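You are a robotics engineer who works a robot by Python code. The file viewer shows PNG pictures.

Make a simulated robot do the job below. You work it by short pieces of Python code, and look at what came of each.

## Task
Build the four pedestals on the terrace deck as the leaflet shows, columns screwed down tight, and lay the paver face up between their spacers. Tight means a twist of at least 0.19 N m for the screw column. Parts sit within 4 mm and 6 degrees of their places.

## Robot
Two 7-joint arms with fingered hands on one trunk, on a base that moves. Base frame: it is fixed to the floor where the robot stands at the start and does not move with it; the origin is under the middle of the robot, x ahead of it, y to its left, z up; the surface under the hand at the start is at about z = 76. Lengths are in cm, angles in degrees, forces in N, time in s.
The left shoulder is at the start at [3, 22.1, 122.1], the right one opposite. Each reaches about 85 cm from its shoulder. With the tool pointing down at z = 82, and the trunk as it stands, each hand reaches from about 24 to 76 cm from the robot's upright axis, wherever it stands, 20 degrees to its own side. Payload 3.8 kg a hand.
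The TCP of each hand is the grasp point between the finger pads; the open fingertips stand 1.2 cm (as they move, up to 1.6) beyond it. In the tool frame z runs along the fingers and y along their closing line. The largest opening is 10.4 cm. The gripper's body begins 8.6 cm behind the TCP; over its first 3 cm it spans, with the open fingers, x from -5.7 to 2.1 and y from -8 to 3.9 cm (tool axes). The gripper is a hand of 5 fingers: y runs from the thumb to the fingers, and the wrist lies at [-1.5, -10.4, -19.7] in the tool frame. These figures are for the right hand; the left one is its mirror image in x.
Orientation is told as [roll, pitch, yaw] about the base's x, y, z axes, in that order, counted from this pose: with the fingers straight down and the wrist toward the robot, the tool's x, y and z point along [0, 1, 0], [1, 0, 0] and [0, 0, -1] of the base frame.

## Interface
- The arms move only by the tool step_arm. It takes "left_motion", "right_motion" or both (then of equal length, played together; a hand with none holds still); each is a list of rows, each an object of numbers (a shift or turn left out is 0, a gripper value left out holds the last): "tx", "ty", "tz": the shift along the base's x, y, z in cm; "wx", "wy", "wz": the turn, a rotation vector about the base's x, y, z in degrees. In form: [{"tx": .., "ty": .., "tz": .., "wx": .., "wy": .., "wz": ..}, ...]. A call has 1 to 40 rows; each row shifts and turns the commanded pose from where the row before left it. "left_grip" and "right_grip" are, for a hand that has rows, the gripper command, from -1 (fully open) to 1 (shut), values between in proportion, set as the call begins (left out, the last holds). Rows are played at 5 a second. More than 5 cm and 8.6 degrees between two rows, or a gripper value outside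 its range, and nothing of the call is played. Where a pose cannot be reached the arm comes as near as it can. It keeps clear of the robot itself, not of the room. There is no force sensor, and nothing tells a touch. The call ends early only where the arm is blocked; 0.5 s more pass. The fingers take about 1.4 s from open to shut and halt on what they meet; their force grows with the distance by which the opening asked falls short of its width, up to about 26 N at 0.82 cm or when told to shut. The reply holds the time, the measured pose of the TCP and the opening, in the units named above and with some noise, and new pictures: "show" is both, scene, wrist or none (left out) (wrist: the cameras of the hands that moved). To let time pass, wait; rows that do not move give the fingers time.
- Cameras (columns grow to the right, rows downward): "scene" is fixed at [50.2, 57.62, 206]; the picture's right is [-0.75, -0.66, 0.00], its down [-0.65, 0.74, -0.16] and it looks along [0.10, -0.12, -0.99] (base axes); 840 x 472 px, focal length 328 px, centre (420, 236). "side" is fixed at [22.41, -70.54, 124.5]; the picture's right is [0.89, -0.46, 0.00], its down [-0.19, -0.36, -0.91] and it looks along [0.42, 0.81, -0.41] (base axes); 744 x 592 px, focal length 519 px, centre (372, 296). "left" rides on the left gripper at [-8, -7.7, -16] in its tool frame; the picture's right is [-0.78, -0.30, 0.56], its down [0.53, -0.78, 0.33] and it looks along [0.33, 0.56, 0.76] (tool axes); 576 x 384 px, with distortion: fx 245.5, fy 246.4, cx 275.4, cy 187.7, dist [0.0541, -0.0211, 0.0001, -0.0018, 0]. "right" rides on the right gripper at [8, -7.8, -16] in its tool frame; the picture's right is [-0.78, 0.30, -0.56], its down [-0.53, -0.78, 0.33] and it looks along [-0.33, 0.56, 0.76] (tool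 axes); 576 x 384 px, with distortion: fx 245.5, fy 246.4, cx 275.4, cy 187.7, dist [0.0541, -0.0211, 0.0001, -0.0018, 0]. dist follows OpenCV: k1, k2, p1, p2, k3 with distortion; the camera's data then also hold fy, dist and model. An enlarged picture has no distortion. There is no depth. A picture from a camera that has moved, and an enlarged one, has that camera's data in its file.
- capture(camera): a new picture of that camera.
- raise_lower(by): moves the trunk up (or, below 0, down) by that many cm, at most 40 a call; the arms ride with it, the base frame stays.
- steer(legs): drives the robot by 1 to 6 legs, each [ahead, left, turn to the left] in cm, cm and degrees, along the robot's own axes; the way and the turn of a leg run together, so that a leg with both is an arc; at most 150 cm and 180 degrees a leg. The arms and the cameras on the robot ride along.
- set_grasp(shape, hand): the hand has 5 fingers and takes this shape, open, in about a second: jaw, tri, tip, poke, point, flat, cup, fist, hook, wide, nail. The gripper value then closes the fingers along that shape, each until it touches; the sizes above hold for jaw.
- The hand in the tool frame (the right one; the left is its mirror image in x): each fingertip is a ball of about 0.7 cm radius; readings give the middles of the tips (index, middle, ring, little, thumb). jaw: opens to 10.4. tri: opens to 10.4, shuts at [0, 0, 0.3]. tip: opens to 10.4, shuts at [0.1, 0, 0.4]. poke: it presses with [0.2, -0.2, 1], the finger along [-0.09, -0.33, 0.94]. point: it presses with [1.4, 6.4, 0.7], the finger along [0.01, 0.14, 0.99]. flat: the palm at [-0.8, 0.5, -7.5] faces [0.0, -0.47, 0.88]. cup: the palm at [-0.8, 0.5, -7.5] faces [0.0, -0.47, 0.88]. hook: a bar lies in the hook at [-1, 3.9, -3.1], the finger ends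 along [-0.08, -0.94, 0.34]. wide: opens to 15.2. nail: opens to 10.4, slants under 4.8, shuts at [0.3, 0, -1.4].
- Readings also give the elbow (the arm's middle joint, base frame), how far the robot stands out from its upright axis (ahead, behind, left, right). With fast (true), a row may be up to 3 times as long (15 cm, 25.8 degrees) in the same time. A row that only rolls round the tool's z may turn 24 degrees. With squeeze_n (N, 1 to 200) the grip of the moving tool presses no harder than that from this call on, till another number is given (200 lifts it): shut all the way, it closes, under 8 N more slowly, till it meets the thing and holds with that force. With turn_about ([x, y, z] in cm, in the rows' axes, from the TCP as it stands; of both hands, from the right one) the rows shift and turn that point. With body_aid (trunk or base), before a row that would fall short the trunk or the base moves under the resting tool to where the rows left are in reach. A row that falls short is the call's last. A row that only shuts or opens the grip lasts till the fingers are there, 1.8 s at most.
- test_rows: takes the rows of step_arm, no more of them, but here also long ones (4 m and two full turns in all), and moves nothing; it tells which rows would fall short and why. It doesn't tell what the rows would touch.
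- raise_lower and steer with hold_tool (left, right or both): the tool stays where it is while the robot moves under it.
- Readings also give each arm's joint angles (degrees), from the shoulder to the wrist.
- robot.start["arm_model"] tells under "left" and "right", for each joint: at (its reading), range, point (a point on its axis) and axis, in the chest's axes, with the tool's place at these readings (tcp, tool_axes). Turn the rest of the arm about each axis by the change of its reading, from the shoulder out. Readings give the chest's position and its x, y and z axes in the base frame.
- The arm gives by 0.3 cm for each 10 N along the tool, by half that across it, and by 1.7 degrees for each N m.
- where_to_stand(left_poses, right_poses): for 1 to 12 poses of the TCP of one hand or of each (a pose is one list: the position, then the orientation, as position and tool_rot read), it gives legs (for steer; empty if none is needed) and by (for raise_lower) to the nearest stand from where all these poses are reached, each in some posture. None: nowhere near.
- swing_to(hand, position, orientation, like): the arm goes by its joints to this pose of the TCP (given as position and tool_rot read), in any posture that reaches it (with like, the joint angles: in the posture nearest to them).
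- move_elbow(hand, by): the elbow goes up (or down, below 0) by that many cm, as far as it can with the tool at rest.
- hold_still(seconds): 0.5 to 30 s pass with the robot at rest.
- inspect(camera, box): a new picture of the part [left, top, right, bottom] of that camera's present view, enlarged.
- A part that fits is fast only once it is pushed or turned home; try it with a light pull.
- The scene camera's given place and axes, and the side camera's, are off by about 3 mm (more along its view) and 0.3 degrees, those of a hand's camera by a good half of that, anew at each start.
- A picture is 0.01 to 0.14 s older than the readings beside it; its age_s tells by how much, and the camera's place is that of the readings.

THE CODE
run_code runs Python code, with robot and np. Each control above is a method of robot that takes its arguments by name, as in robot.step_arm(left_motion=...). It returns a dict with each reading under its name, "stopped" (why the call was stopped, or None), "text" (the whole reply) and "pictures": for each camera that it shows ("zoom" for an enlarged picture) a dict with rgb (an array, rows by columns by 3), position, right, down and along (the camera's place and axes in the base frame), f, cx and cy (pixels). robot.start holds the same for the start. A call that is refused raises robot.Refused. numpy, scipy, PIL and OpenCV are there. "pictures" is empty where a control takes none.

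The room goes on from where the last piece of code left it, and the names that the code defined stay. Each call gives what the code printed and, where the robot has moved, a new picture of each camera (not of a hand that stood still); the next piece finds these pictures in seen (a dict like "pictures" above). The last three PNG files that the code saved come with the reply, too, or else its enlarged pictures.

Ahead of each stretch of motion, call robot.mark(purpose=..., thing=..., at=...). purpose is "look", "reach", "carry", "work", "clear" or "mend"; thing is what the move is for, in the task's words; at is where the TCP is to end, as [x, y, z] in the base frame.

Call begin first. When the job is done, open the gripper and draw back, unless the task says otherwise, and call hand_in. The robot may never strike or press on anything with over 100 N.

Request:
begin()

```text
The code runs in /workdir/runs/start0.
clock: 0.0
left_position: [33.82, 35.33, 103.65]
left_tool_rot: [-0.1, 0.1, -0.1]
left_opening: 10.37
left_shape: jaw
left_fingertips: [[-0.61, 5.8, 0.31], [1.06, 5.97, 0.38], [2.79, 6.01, 0.03], [4.32, 5.71, -1.88], [-0.04, -5.95, 0.19]]
left_joint angles: [-9.0, 38.0, 38.2, 143.8, 53.4, -101.5, 12.3]
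left_elbow: [0.14, 41.38, 100.28]
right_position: [42.87, -3.99, 99.38]
right_tool_rot: [0.1, 0.0, 0.0]
right_opening: 10.36
right_shape: jaw
right_fingertips: [[0.63, 5.76, 0.27], [-1.09, 5.95, 0.41], [-2.75, 5.92, 0.05], [-4.28, 5.76, -1.96], [0.02, -5.83, 0.18]]
right_joint angles: [26.9, 5.2, -34.5, 125.3, -4.0, -110.7, 33.3]
right_elbow: [16.64, -23.05, 96.24]
trunk travel left (down, up): [-29.5, 16.1]
robot x, y, heading: [-0.16, 0.4, 0.0]
stands out: [50.5, 31.6, 48.9, 30.3]
chest position: [-0.99, 0.05, 122.39]
chest axes: [[0.9975, 0.0, -0.0701], [0.0, 1.0, -0.0001], [0.0701, 0.0001, 0.9975]]
at 0 s; pictures: scene, right, left, side
```

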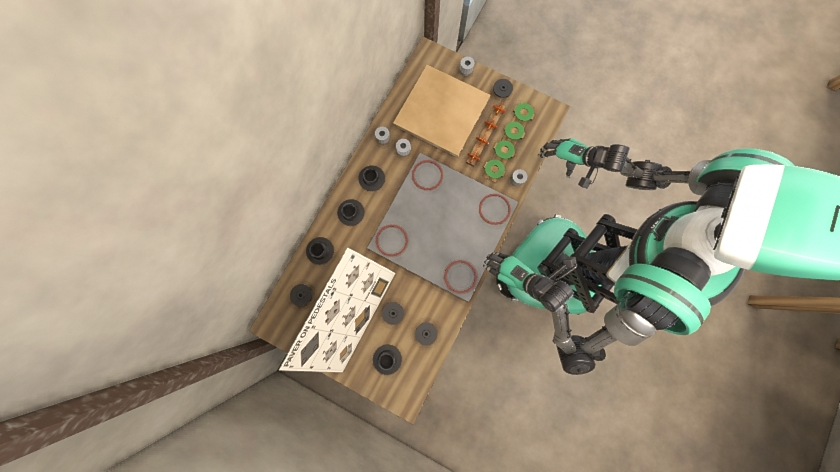

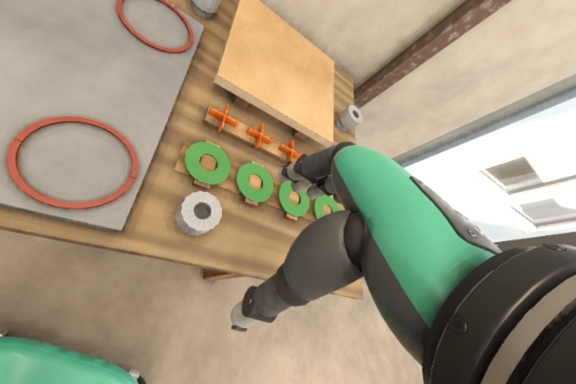

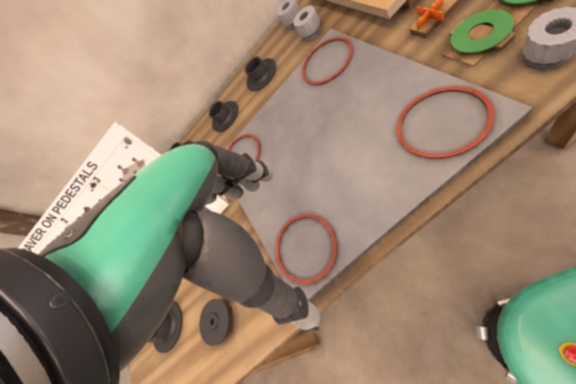

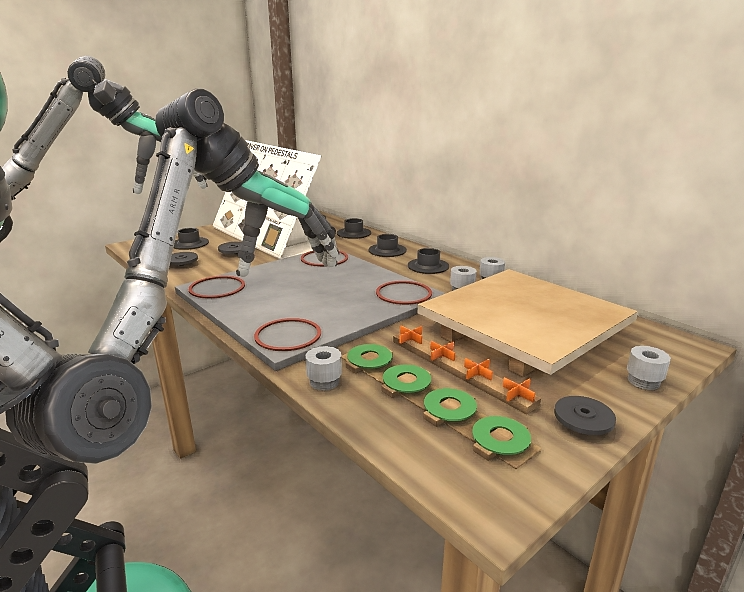

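```python
from PIL import Image
import cv2
def save(p,name):
    Image.fromarray(np.asarray(p['rgb']).astype(np.uint8)).save(name)
r=robot.inspect(camera='scene',box=[270,240,410,380])
print(r['text'])
p=r['pictures']['zoom']; print({k:(v if k!='rgb' else v.shape) for k,v in p.items()})
im=Image.fromarray(p['rgb']).rotate(-60,expand=True,resample=Image.BICUBIC); im.save('a.png')
r=robot.inspect(camera='side',box=[200,130,340,270]); save(r['pictures']['zoom'],'b.png')
print(robot.start.keys())
print(robot.start['arm_model'])
```

```text
3.37 times; it has an f, cx and cy of its own
{'position': array([ 50.2 ,  57.62, 206.  ]), 'right': array([-0.751 , -0.6603,  0.    ]), 'down': array([-0.6522,  0.7417, -0.1565]), 'along': array([ 0.1033, -0.1175, -0.9877]), 'f': 1106.0, 'cx': 689.7, 'cy': -13.5, 'age_s': 0.028, 'rgb': (472, 840, 3)}
dict_keys(['stopped', 'text', 'clock', 'left_position', 'left_tool_rot', 'left_opening', 'left_shape', 'left_fingertips', 'left_joint angles', 'left_elbow', 'right_position', 'right_tool_rot', 'right_opening', 'right_shape', 'right_fingertips', 'right_joint angles', 'right_elbow', 'trunk travel left (down, up)', 'robot x, y, heading', 'stands out', 'chest position', 'chest axes', 'pictures', 'arm_model'])
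{'left': {'at': [-9.04, 38.01, 38.24, 143.81, 53.36, -101.49, 12.34], 'range': [[-66.0, 170.0], [-23.0, 147.0], [-147.0, 147.0], [2.0, 144.0], [-164.0, 164.0], [-115.0, 115.0], [-172.0, 172.0]], 'point': [[3.98, 15.2, 0.03], [3.98, 22.1, 0.03], [2.9, 27.49, -6.79], [2.84, 41.53, -21.95], [10.85, 41.57, -14.54], [24.07, 36.91, 2.8], [27.67, 36.89, -1.36]], 'axis': [[0.0, -1.0, -0.0001], [0.9876, 0.0, -0.157], [0.1237, -0.6159, 0.7781], [0.5354, -0.6188, -0.5749], [-0.5931, 0.2091, -0.7775], [-0.163, -0.9769, -0.1384], [-0.6545, 0.0021, 0.756]], 'slides': [False, False, False, False, False, False, False], 'tcp': [35.83, 35.36, -16.17], 'tool_axes': [[0.0014, 1.0, -0.0015], [0.9977, -0.0013, 0.0677], [0.0677, -0.0016, -0.9977]]}, 'right': {'at': [26.94, 5.2, -34.54, 125.27, -4.0, -110.71, 33.28], 'range': [[-66.0, 170.0], [-23.0, 147.0], [-147.0, 147.0], [2.0, 144.0], [-164.0, 164.0], [-115.0, 115.0], [-172.0, 172.0]], 'point': [[3.98, -15.22, 0.02], [3.98, -22.12, 0.02], [7.94, -22.91, -7.75], [19.4, -23.1, -24.93], [25.54, -16.96, -18.33], [33.53, -5.52, -0.93], [37.14, -5.52, -5.08]], 'axis': [[0.0, -1.0, -0.0001], [-0.8914, 0.0, -0.4532], [0.4513, -0.0906, -0.8877], [0.4715, -0.8204, 0.3234], [0.3579, 0.5132, 0.7801], [0.4141, -0.836, 0.36], [0.6563, 0.0002, -0.7545]], 'slides': [False, False, False, False, False, False, False], 'tcp': [45.33, -4.01, -19.88], 'tool_axes': [[-0.0001, 1.0, 0.0001], [0.9975, 0.0001, 0.07], [0.07, 0.0001, -0.9975]]}}
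at 0 s; pictures: a.png, b.png
```

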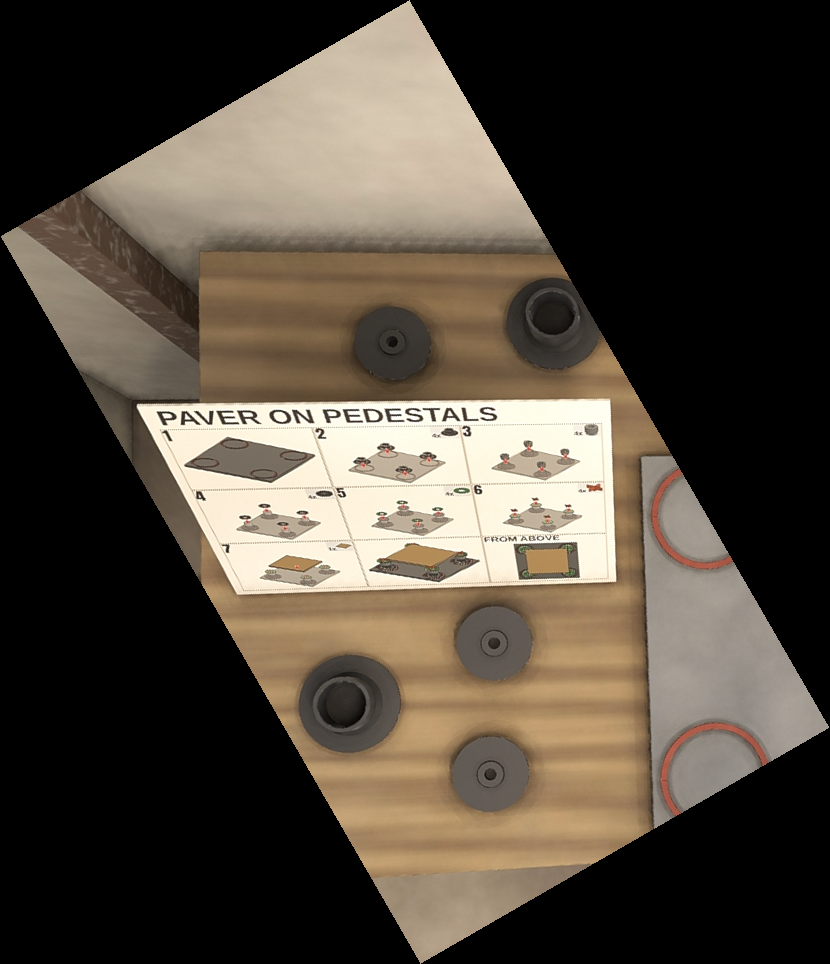

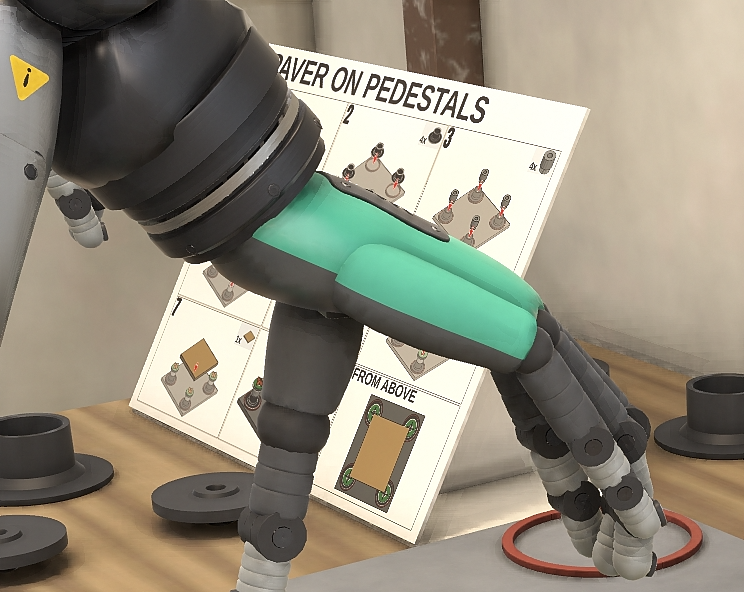

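```python
def zoom(cam,box):
    return robot.inspect(camera=cam,box=[int(b) for b in box])['pictures']['zoom']
def ray(p,u,v):
    if 'dist' in p and p['dist'] is not None and np.any(p['dist']):
        K=np.array([[p['f'],0,p['cx']],[0,p.get('fy',p['f']),p['cy']],[0,0,1]])
        x,y=cv2.undistortPoints(np.array([[[u,v]]],float),K,np.array(p['dist'],float))[0,0]
    else:
        x=(u-p['cx'])/p['f']; y=(v-p['cy'])/p.get('fy',p['f'])
    d=np.array(p['along'])+x*np.array(p['right'])+y*np.array(p['down'])
    return np.array(p['position'],float),d/np.linalg.norm(d)
def onz(p,u,v,z):
    o,d=ray(p,u,v); return o+d*(z-o[2])/d[2]
def proj(p,P):
    P=np.asarray(P,float); d=P-np.array(p['position'])
    Z=d@np.array(p['along']); x=d@np.array(p['right'])/Z; y=d@np.array(p['down'])/Z
    if 'dist' in p and p['dist'] is not None and np.any(p['dist']):
        k1,k2,p1,p2,k3=p['dist']; r2=x*x+y*y; g=1+k1*r2+k2*r2**2+k3*r2**3
        x,y=x*g+2*p1*x*y+p2*(r2+2*x*x), y*g+p1*(r2+2*y*y)+2*p2*x*y
    return np.stack([p['f']*x+p['cx'],p.get('fy',p['f'])*y+p['cy']],-1)
def tri(obs):
    A=np.zeros((3,3));b=np.zeros(3)
    rs=[ray(p,u,v) for p,u,v in obs]
    for o,d in rs:
        M=np.eye(3)-np.outer(d,d);A+=M;b+=M@o
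    X=np.linalg.solve(A,b)
    return X,[np.linalg.norm(np.cross(X-o,d)) for o,d in rs]
S0=robot.start['pictures']
print({k:(v if k!='rgb' else v.shape) for k,v in S0['right'].items()})
# leaflet mosaic
c=np.array([[279,371],[348,248],[395,272],[343,372]],np.float32)
W,H=1800,1300
Hm=cv2.getPerspectiveTransform(c,np.array([[0,0],[W,0],[W,H],[0,H]],np.float32))
out=np.zeros((H,W,3),np.uint8)
for box in [[265,240,405,319],[265,300,405,379]]:
    p=zoom('scene',box); s=p['f']/328
    T=np.array([[1/s,0,420-p['cx']/s],[0,1/s,236-p['cy']/s],[0,0,1]])
    w=cv2.warpPerspective(p['rgb'],Hm@T,(W,H),flags=cv2.INTER_CUBIC); m=cv2.erode((w.sum(2)>0).astype(np.uint8),np.ones((15,15)))>0
    out[m]=w[m]; print(s)
Image.fromarray(out).save('a.png')
p=zoom('side',[255,205,315,265]); save(p,'b.png')
p=zoom('side',[255,150,325,220]); save(p,'c.png')
```

```text
{'position': array([ 35.32,   4.08, 115.33]), 'right': array([ 0.2966, -0.7758,  0.557 ]), 'down': array([-0.7768, -0.5352, -0.3318]), 'along': array([ 0.5555, -0.3343, -0.7613]), 'f': 245.5, 'cx': 275.4, 'cy': 187.7, 'fy': 246.4, 'dist': array([ 0.0541, -0.0211,  0.0001, -0.0018,  0.    ]), 'model': 'radial', 'age_s': 0.028, 'rgb': (384, 576, 3)}
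5.975609756097561
5.975609756097561
at 0 s; pictures: a.png, b.png, c.png
```

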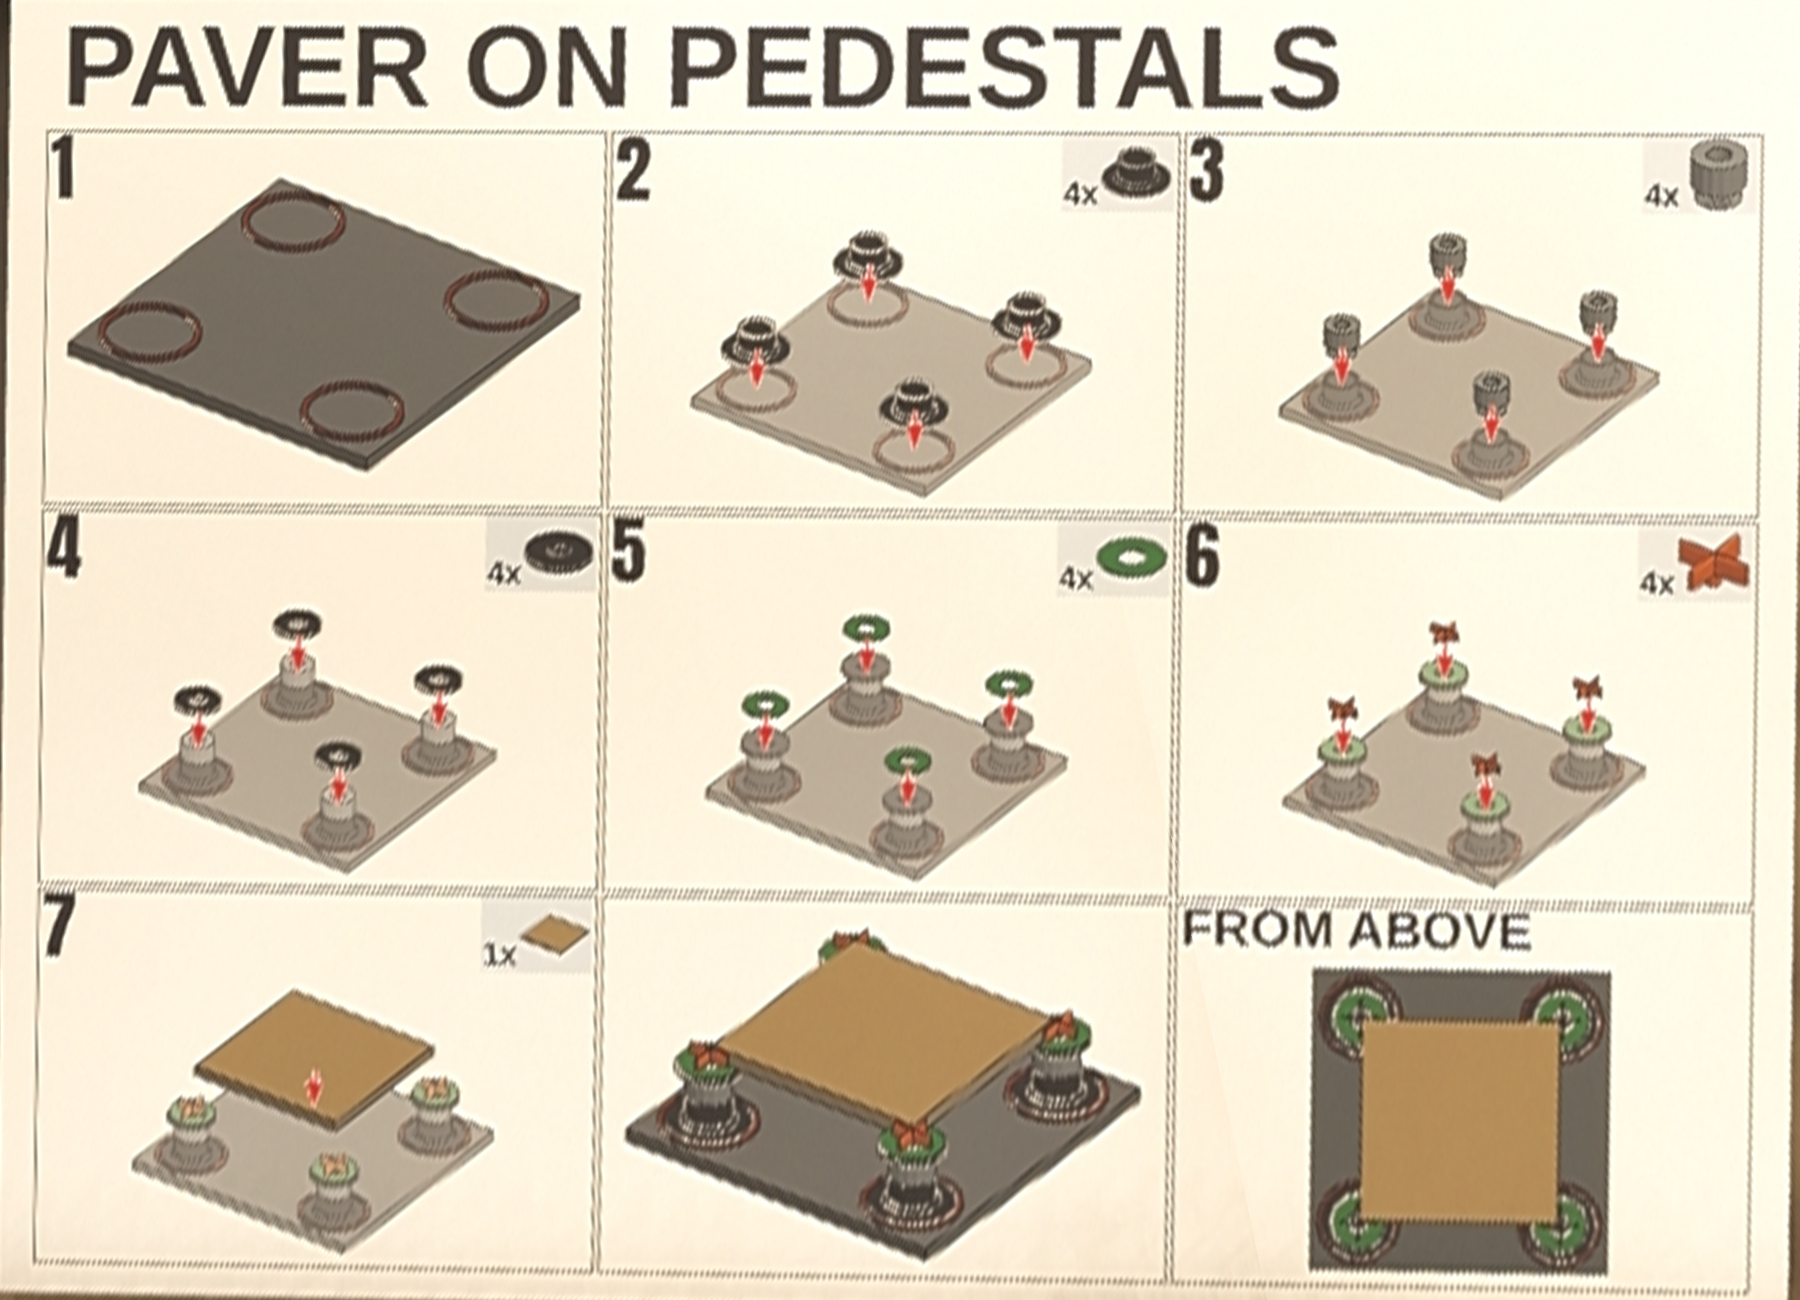

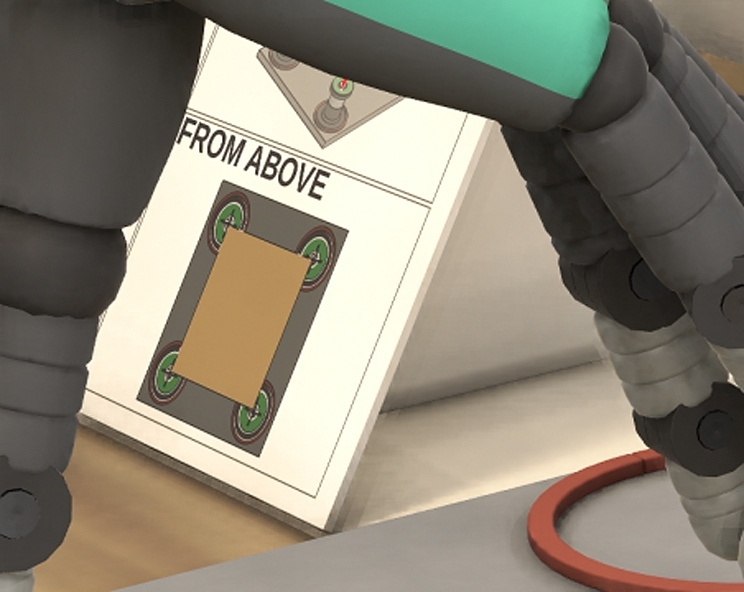

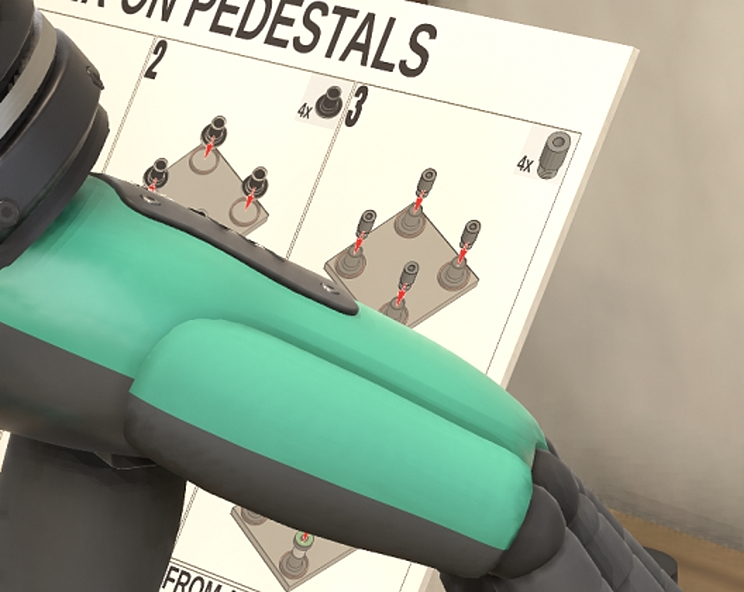

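```python
Z={}
Z['s1']=zoom('side',[290,310,440,430]); save(Z['s1'],'a.png')
Z['s2']=zoom('side',[460,340,690,480]); save(Z['s2'],'b.png')
Z['s3']=zoom('side',[330,200,520,320]); save(Z['s3'],'c.png')
```

```text
at 0 s; pictures: a.png, b.png, c.png
```

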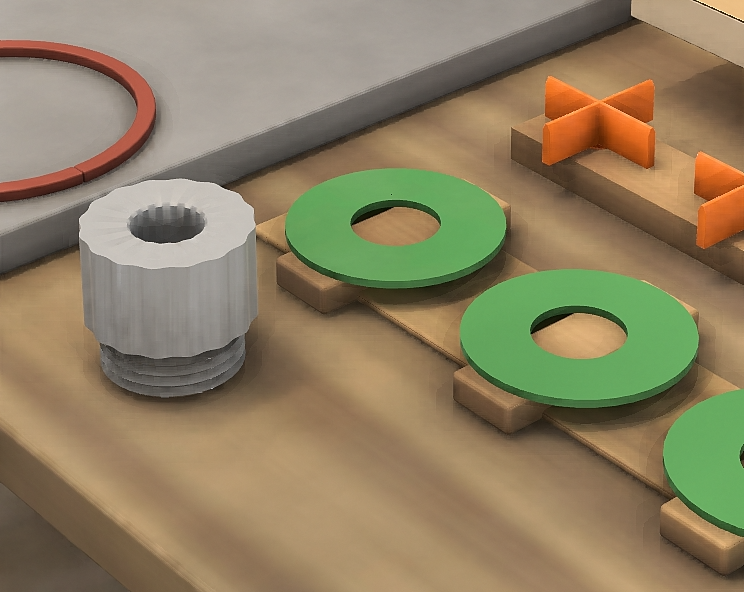

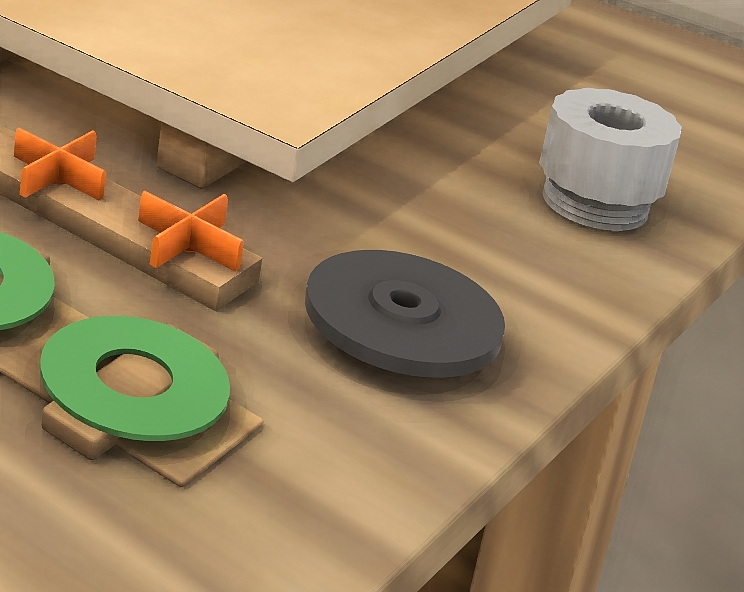

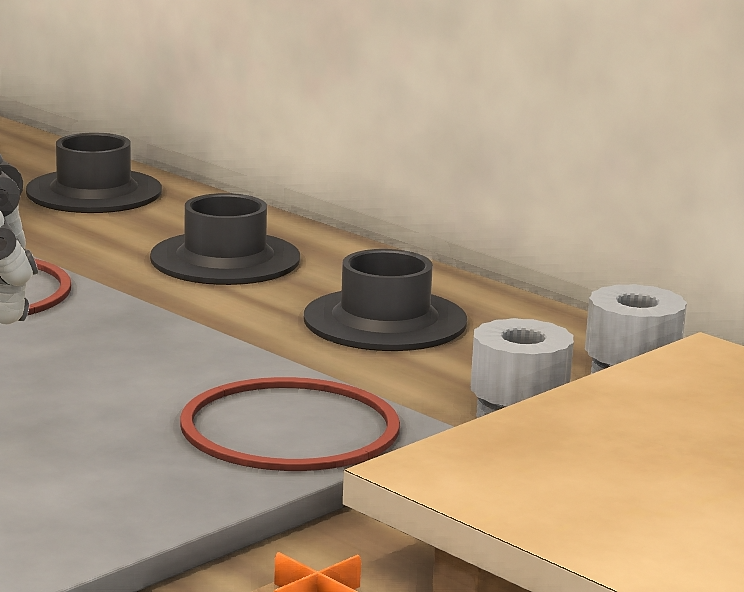

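```python
Z['t1']=zoom('scene',[420,50,600,190]); save(Z['t1'],'a.png')
Z['t2']=zoom('scene',[330,140,560,310]); save(Z['t2'],'b.png')
Z['t3']=zoom('scene',[270,110,470,270]); save(Z['t3'],'c.png')
```

```text
at 0 s; pictures: a.png, b.png, c.png
```

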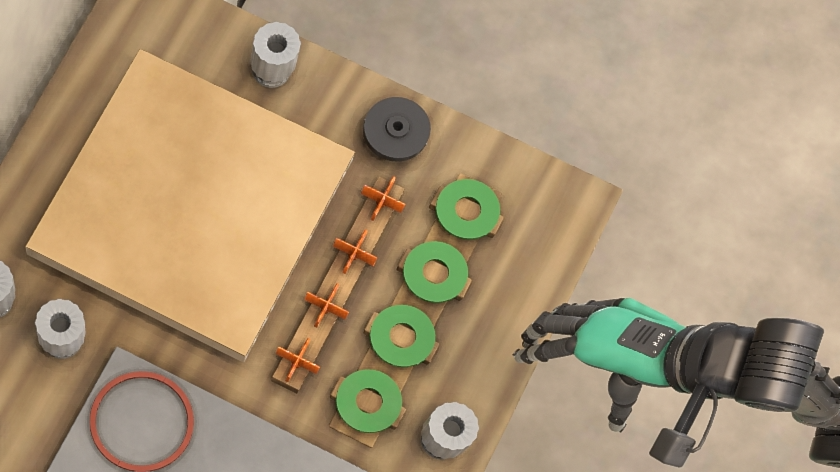

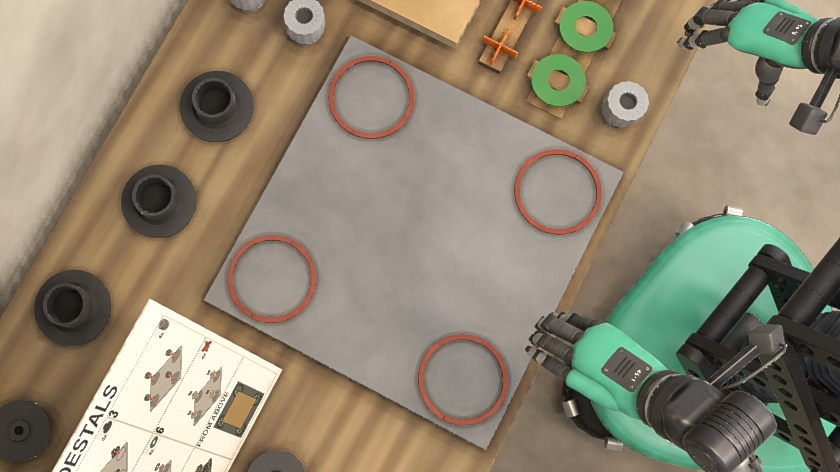

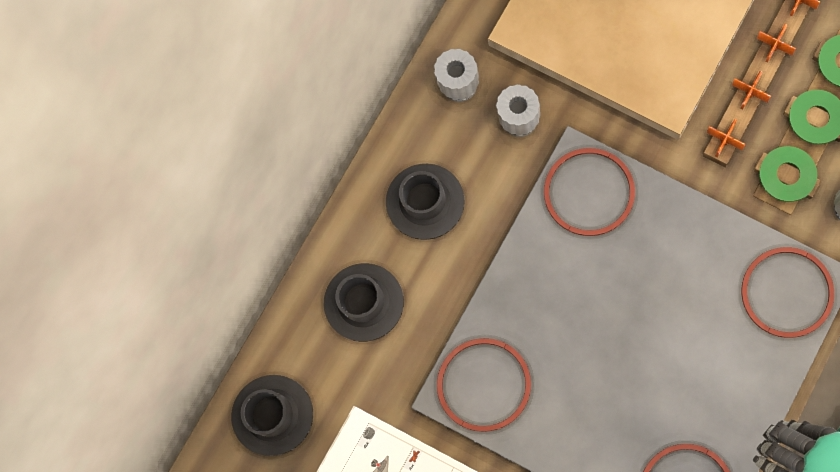

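```python
np.set_printoptions(precision=2,suppress=True,linewidth=160)
def T(name,*obs):
    X,e=tri([(Z[k] if isinstance(k,str) else k,u,v) for k,u,v in obs]); print(name,X,np.array(e)); return X
T('col near top',('s1',167,221),('t1',453,426))
T('col far right top',('s2',616,116),('t1',277,43))
T('col a',('s3',523,336),('t3',518,105))
T('col b',('s3',637,300),('t3',456,69))
T('head R boss top',('s2',405,298),('t1',398,126))
T('pad1',('s1',396,223),('t1',369,400))
T('pad2',('s1',579,332),('t1',403,335))
T('pad4',('s2',135,373),('t1',468,208))
T('cross1',('s1',599,101),('t1',298,358))
T('cross4',('s2',192,215),('t1',384,195))
T('cross3',('s2',61,148),('t1',356,249))
T('paver c1',('s2',297,149),('t1',354,151))
T('paver c2',('s3',344,470),('t1',244,353))
T('paver c3',('s3',699,332),('t1',26,246))
T('base1 top',('s3',387,263),('t3',420,192))
T('base2 top',('s3',225,205),('t3',357,295))
T('base3 top',('s3',93,143),('t3',263,411))
T('ring FR',('s3',290,419),('t3',590,191))
T('deck corner near right',(S0['side'],274,363),('t2',623,172))
T('deck corner near left',(S0['side'],176,288),('t2',486,448))
T('table corner near right',(S0['side'],501,572),('t1',621,188))
for n,(u,v) in dict(FR=(371,97),NR=(557,192),FL=(272,278),NL=(463,379)).items(): print(n,onz(Z['t2'],u,v,78))
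for n,(u,v) in dict(head1=(393,313),head2=(426,334),head3=(301,295),base4=(386,359),leaf1=(279,371),leaf2=(348,248),leaf3=(395,272),leaf4=(343,372),tab1=(249,331),tab2=(413,423),tab3=(425,37)).items(): print(n,onz(S0['scene'],u,v,76))
```

```text
col near top [49.25 -1.43 80.94] [0.11 0.11]
col far right top [ 96.95 -25.9   80.95] [0.07 0.07]
col a [92.77 19.45 80.79] [0.04 0.04]
col b [102.69  21.17  80.81] [0.03 0.03]
head R boss top [ 79.15 -29.15  77.92] [0.08 0.08]
pad1 [58.98  0.9  77.  ] [0.11 0.11]
pad2 [61.15 -8.33 77.04] [0.1 0.1]
pad4 [ 65.63 -26.81  77.03] [0.12 0.12]
cross1 [68.78  3.12 78.55] [0.06 0.06]
cross4 [ 74.4  -20.28  78.58] [0.08 0.08]
cross3 [ 72.51 -12.47  78.59] [0.02 0.02]
paver c1 [ 80.33 -20.85  80.97] [0.16 0.16]
paver c2 [73.47  8.04 80.99] [0.26 0.26]
paver c3 [102.3   14.95  80.92] [0.08 0.08]
base1 top [94.87 37.25 79.5 ] [0.05 0.05]
base2 top [91.42 53.41 79.49] [0.08 0.08]
base3 top [90.06 72.97 79.34] [0.03 0.03]
ring FR [77.97 21.3  77.67] [0.03 0.03]
deck corner near right [42.92  5.73 77.27] [0.18 0.18]
deck corner near left [32.73 49.01 76.83] [0.07 0.07]
table corner near right [ 52.61 -42.86  75.24] [0.43 0.43]
FR [77.96 21.52 78.  ]
NR [48.42 14.58 78.  ]
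FL [70.88 51.   78.  ]
NL [41.31 43.97 78.  ]
head1 [51.72 71.7  76.  ]
head2 [36.97 69.18 76.  ]
head3 [83.27 90.31 76.  ]
base4 [42.32 86.08 76.  ]
leaf1 [ 69.69 115.89  76.  ]
leaf2 [82.17 64.76 76.  ]
leaf3 [61.71 59.46 76.  ]
leaf4 [ 51.33 100.23  76.  ]
tab1 [ 88.7  113.19  76.  ]
tab2 [19.72 96.18 76.  ]
tab3 [121.2  -26.48  76.  ]
at 0 s; pictures: none, as the robot has not moved
```

```python
import time
for name,L,R in [('b1 R',None,[[94.87,37.25,79,0,0,13]]),('b1 L',[[94.87,37.25,79,0,0,13]],None),('b3 L',[[90,73,79,0,0,13]],None),('colb R',None,[[102.7,21.2,80,0,0,13]]),
  ('rings R',None,[[78,21.4,82,0,0,13],[48.4,14.6,82,0,0,13],[70.9,51,82,0,0,13],[41.3,44,82,0,0,13]])]:
    kw={}
    if L: kw['left_poses']=L
    if R: kw['right_poses']=R
    try:
        r=robot.where_to_stand(**kw); print(name,r['text'])
    except Exception as e: print(name,e)
save(zoom('scene',[470,130,800,390]),'a.png')
save(zoom('side',[0,200,490,592]),'b.png')
```

```text
b1 R legs: [[30.0, 22.5, 0.0], [0.0, 0.0, 15.0]]
by: -20.0
b1 L legs: [[30.0, 0.0, 0.0]]
by: -20.0
b3 L legs: [[22.5, 37.5, 0.0]]
by: -20.0
colb R legs: [[30.0, 22.5, 0.0], [0.0, 0.0, 15.0]]
by: -20.0
rings R legs: [[7.5, 30.0, 0.0], [0.0, 0.0, 60.0]]
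by: 0.0
at 0 s; pictures: scene, side, a.png, b.png
```

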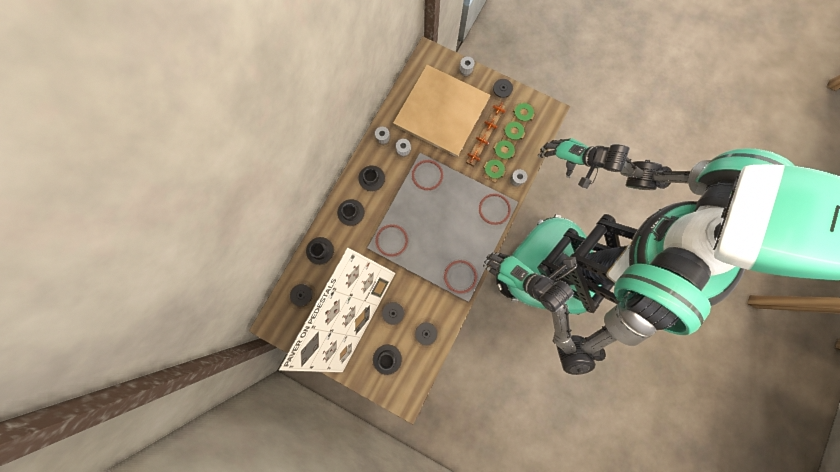

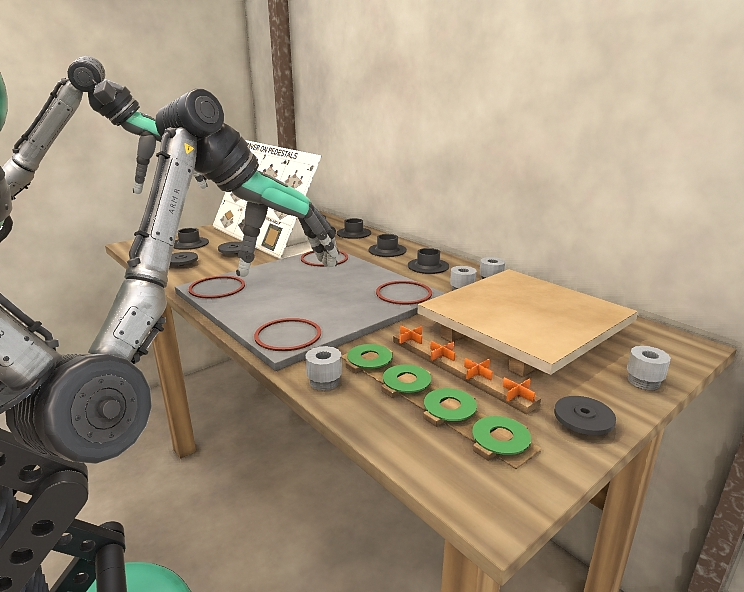

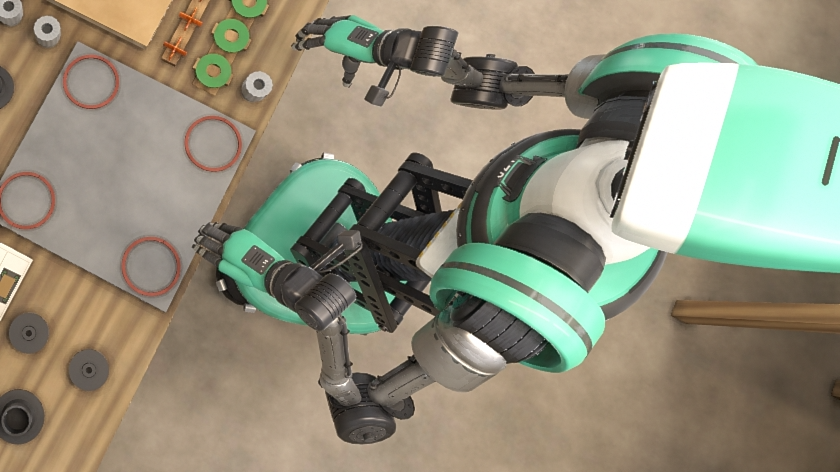

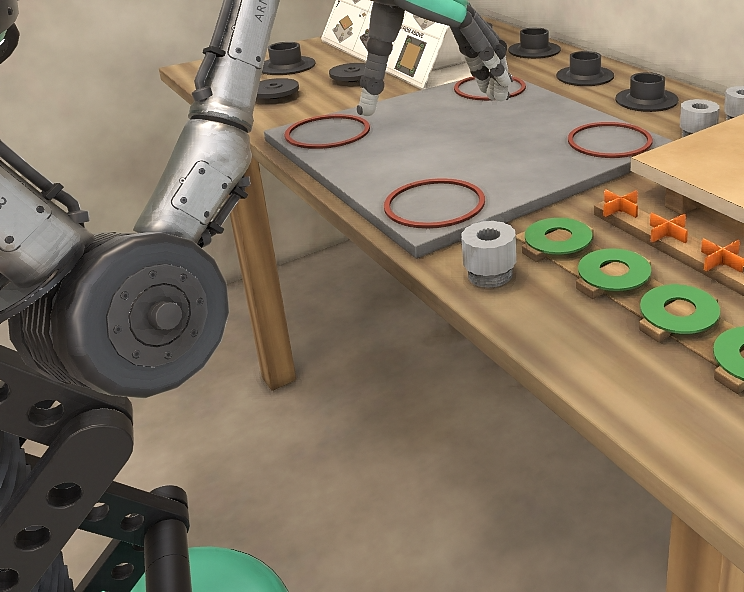

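```python
Z['r1']=zoom('scene',[470,130,800,390]); Z['r2']=zoom('side',[0,200,490,592])
T('upper pivot',('r1',417,162),('r2',112,412))
T('lower pivot',('r1',352,188),('r2',170,497))
Z['r3']=zoom('scene',[520,190,680,320]); save(Z['r3'],'a.png')
Z['r4']=zoom('side',[0,380,260,592]); save(Z['r4'],'b.png')
for z in (15,20,25,30): print(z,[onz(Z['r1'],u,v,z) for u,v in [(290,175),(232,250),(245,290),(330,158),(375,190)]])
```

```text
upper pivot [ 12.63 -11.05  79.48] [0.08 0.08]
lower pivot [14.86 -4.49 62.66] [0.73 0.73]
15 [array([ 21.91, -15.19,  15.  ]), array([20.75, 16.28, 15.  ]), array([ 9.71, 23.38, 15.  ]), array([ 15.57, -28.32,  15.  ]), array([ -1.9 , -29.53,  15.  ])]
20 [array([ 22.65, -13.29,  20.  ]), array([21.52, 17.36, 20.  ]), array([10.77, 24.28, 20.  ]), array([ 16.47, -26.07,  20.  ]), array([ -0.54, -27.24,  20.  ])]
25 [array([ 23.39, -11.38,  25.  ]), array([22.29, 18.44, 25.  ]), array([11.83, 25.17, 25.  ]), array([ 17.38, -23.82,  25.  ]), array([  0.83, -24.96,  25.  ])]
30 [array([24.13, -9.48, 30.  ]), array([23.06, 19.52, 30.  ]), array([12.89, 26.07, 30.  ]), array([ 18.29, -21.57,  30.  ]), array([  2.19, -22.68,  30.  ])]
at 0 s; pictures: a.png, b.png
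```

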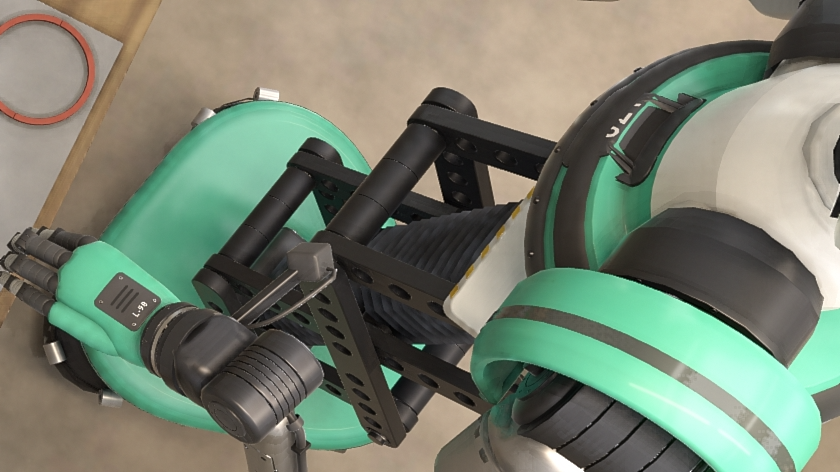

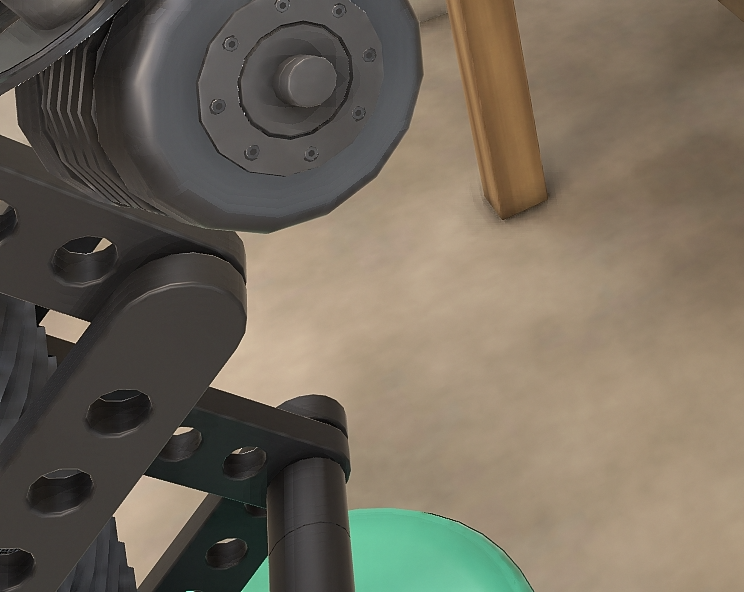

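```python
p0=np.array(robot.start['right_position'])
for x in (70,73,76,79,82,86,90,95):
    d=np.array([x,-22,80])-p0
    r=robot.test_rows(right_motion=[dict(tx=d[0],ty=d[1],tz=d[2])]); print(x,r['text'])
print(r.keys())
```

```text
70 every row is in reach
right fingertips at the last pose, as now bent (base frame): [[75.8, -21.4, 79.7], [75.9, -23.1, 79.6], [75.9, -24.8, 80.0], [75.7, -26.3, 81.9], [64.1, -22.0, 79.8]]
73 right hand would fall short: row 1 (row 1: the arm is stretched; short by 1.7 cm and 0.0 degrees; the last pose is in reach with the trunk moved by -10.0 cm; with body_aid the robot looks for a place from which the rows are in reach)
right fingertips at the last pose, as now bent (base frame): [[78.8, -21.4, 79.7], [78.9, -23.1, 79.6], [78.9, -24.8, 80.0], [78.7, -26.3, 81.9], [67.1, -22.0, 79.8]]
76 right hand would fall short: row 1 (row 1: the arm is stretched; short by 4.8 cm and 0.0 degrees; the last pose is in reach with the trunk moved by -15.0 cm; with body_aid the robot looks for a place from which the rows are in reach)
right fingertips at the last pose, as now bent (base frame): [[81.8, -21.4, 79.7], [81.9, -23.1, 79.6], [81.9, -24.8, 80.0], [81.7, -26.3, 81.9], [70.1, -22.0, 79.8]]
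79 right hand would fall short: row 1 (row 1: the arm is stretched; short by 7.9 cm and 0.0 degrees; the last pose is in reach with the trunk moved by -25.0 cm; with body_aid the robot looks for a place from which the rows are in reach)
right fingertips at the last pose, as now bent (base frame): [[84.8, -21.4, 79.7], [84.9, -23.1, 79.6], [84.9, -24.8, 80.0], [84.7, -26.3, 81.9], [73.1, -22.0, 79.8]]
82 right hand would fall short: row 1 (row 1: the arm is stretched; short by 10.8 cm and 0.0 degrees; the last pose is in reach with the trunk moved by -20.0 cm; with body_aid the robot looks for a place from which the rows are in reach)
right fingertips at the last pose, as now bent (base frame): [[87.8, -21.4, 79.7], [87.9, -23.1, 79.6], [87.9, -24.8, 80.0], [87.7, -26.3, 81.9], [76.1, -22.0, 79.8]]
86 right hand would fall short: row 1 (row 1: the arm is stretched; short by 14.9 cm and 0.0 degrees; no clear posture reaches the last pose from here; it does with the base 10.0 cm ahead and 0.0 to the left and the trunk moved by -15.0; with body_aid the robot looks for a place from which the rows are in reach)
right fingertips at the last pose, as now bent (base frame): [[91.8, -21.4, 79.7], [91.9, -23.1, 79.6], [91.9, -24.8, 80.0], [91.7, -26.3, 81.9], [80.1, -22.0, 79.8]]
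90 right hand would fall short: row 1 (row 1: the arm is stretched; short by 19.0 cm and 0.0 degrees; no clear posture reaches the last pose from here; it does with the base 10.0 cm ahead and 0.0 to the left and the trunk moved by -30.0; with body_aid the robot looks for a place from which the rows are in reach)
right fingertips at the last pose, as now bent (base frame): [[95.8, -21.4, 79.7], [95.9, -23.1, 79.6], [95.9, -24.8, 80.0], [95.7, -26.3, 81.9], [84.1, -22.0, 79.8]]
95 right hand would fall short: row 1 (row 1: the arm is stretched; short by 23.9 cm and 0.0 degrees; no clear posture reaches the last pose from here; it does with the base 20.0 cm ahead and 0.0 to the left and the trunk moved by -15.0; with body_aid the robot looks for a place from which the rows are in reach)
right fingertips at the last pose, as now bent (base frame): [[100.8, -21.4, 79.7], [100.9, -23.1, 79.6], [100.9, -24.8, 80.0], [100.7, -26.3, 81.9], [89.1, -22.0, 79.8]]
dict_keys(['stopped', 'text', 'right hand would fall short', 'right fingertips at the last pose, as now bent (base frame)', 'pictures'])
at 0 s; pictures: scene, side
```

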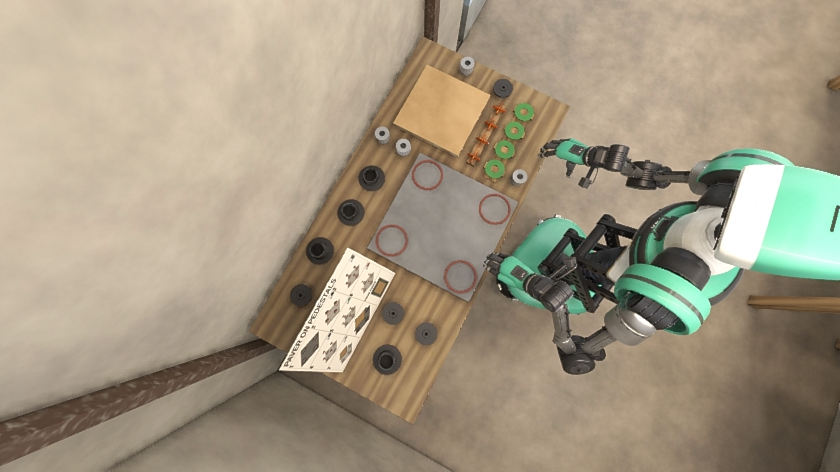

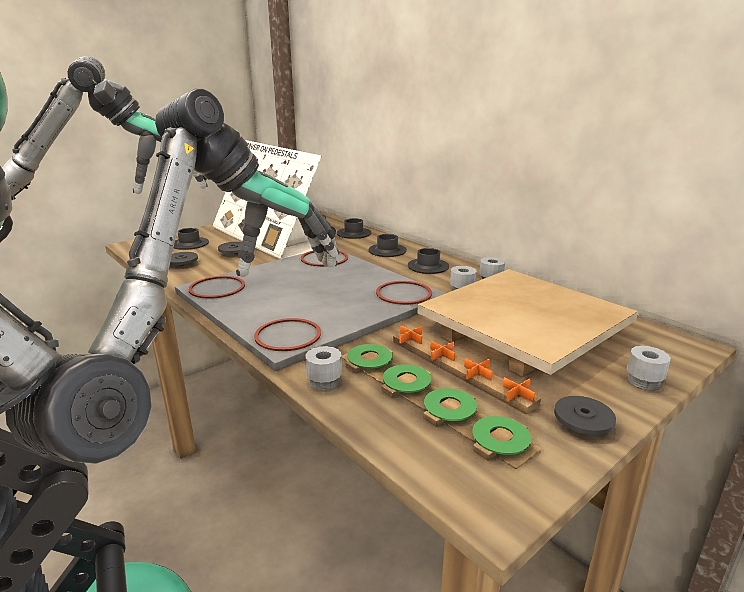

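```python
SZ={'scene':(840,472),'side':(744,592),'left':(576,384),'right':(576,384)}
CUR={k:S0[k] for k in S0}
def zat(cam,P,k=6,base=None):
    b=base if base is not None else CUR[cam]
    u,v=proj(b,P); w,h=SZ[cam]; w/=k;h/=k
    u=min(max(u,w/2),SZ[cam][0]-w/2); v=min(max(v,h/2),SZ[cam][1]-h/2)
    p=zoom(cam,[round(u-w/2),round(v-h/2),round(u+w/2),round(v+h/2)]); p['cam']=cam; return p
def grid(ps,name,cols=2,scale=1):
    ims=[p['rgb'] if isinstance(p,dict) else p for p in ps]
    h=max(i.shape[0] for i in ims); w=max(i.shape[1] for i in ims)
    rows=(len(ims)+cols-1)//cols
    o=np.zeros((rows*h,cols*w,3),np.uint8)
    for n,i in enumerate(ims): o[n//cols*h:n//cols*h+i.shape[0],n%cols*w:n%cols*w+i.shape[1]]=i
    if scale!=1: o=cv2.resize(o,None,fx=scale,fy=scale,interpolation=cv2.INTER_AREA if scale<1 else cv2.INTER_CUBIC)
    Image.fromarray(o).save(name)
def gam(im,g=0.55):
    im=im['rgb'] if isinstance(im,dict) else im
    return (255*(im/255.)**g).astype(np.uint8)
Z['colR']=zat('right',[49.25,-1.43,78.5],5); Z['colS']=zat('side',[49.25,-1.43,78.5],10)
Z['baseS']=zat('side',[94.87,37.25,78],12); Z['headS']=zat('side',[36.97,69.18,77],12)
grid([Z['colR'],Z['colS'],gam(Z['baseS']),gam(Z['headS'])],'a.png')
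Z['crossR']=zat('right',[68.78,3.12,78],6); Z['crossS']=zat('side',[74.4,-20.28,78],10)
Z['padR']=zat('right',[59,0.9,77],4); Z['headRS']=zat('side',[79.15,-29.15,77],7)
grid([Z['crossR'],Z['crossS'],Z['padR'],gam(Z['headRS'])],'b.png')
Z['ringR']=zat('right',[48.4,14.6,77.6],3); Z['baseL']=zat('left',[94.87,37.25,78],6);Z['headL']=zat('left',[36.97,69.18,77],6); Z['baseT']=zat('scene',[42.3,86,77],12)
grid([Z['ringR'],gam(Z['baseL']),gam(Z['headL']),gam(Z['baseT'])],'c.png')
```

```text
at 0 s; pictures: a.png, b.png, c.png
```

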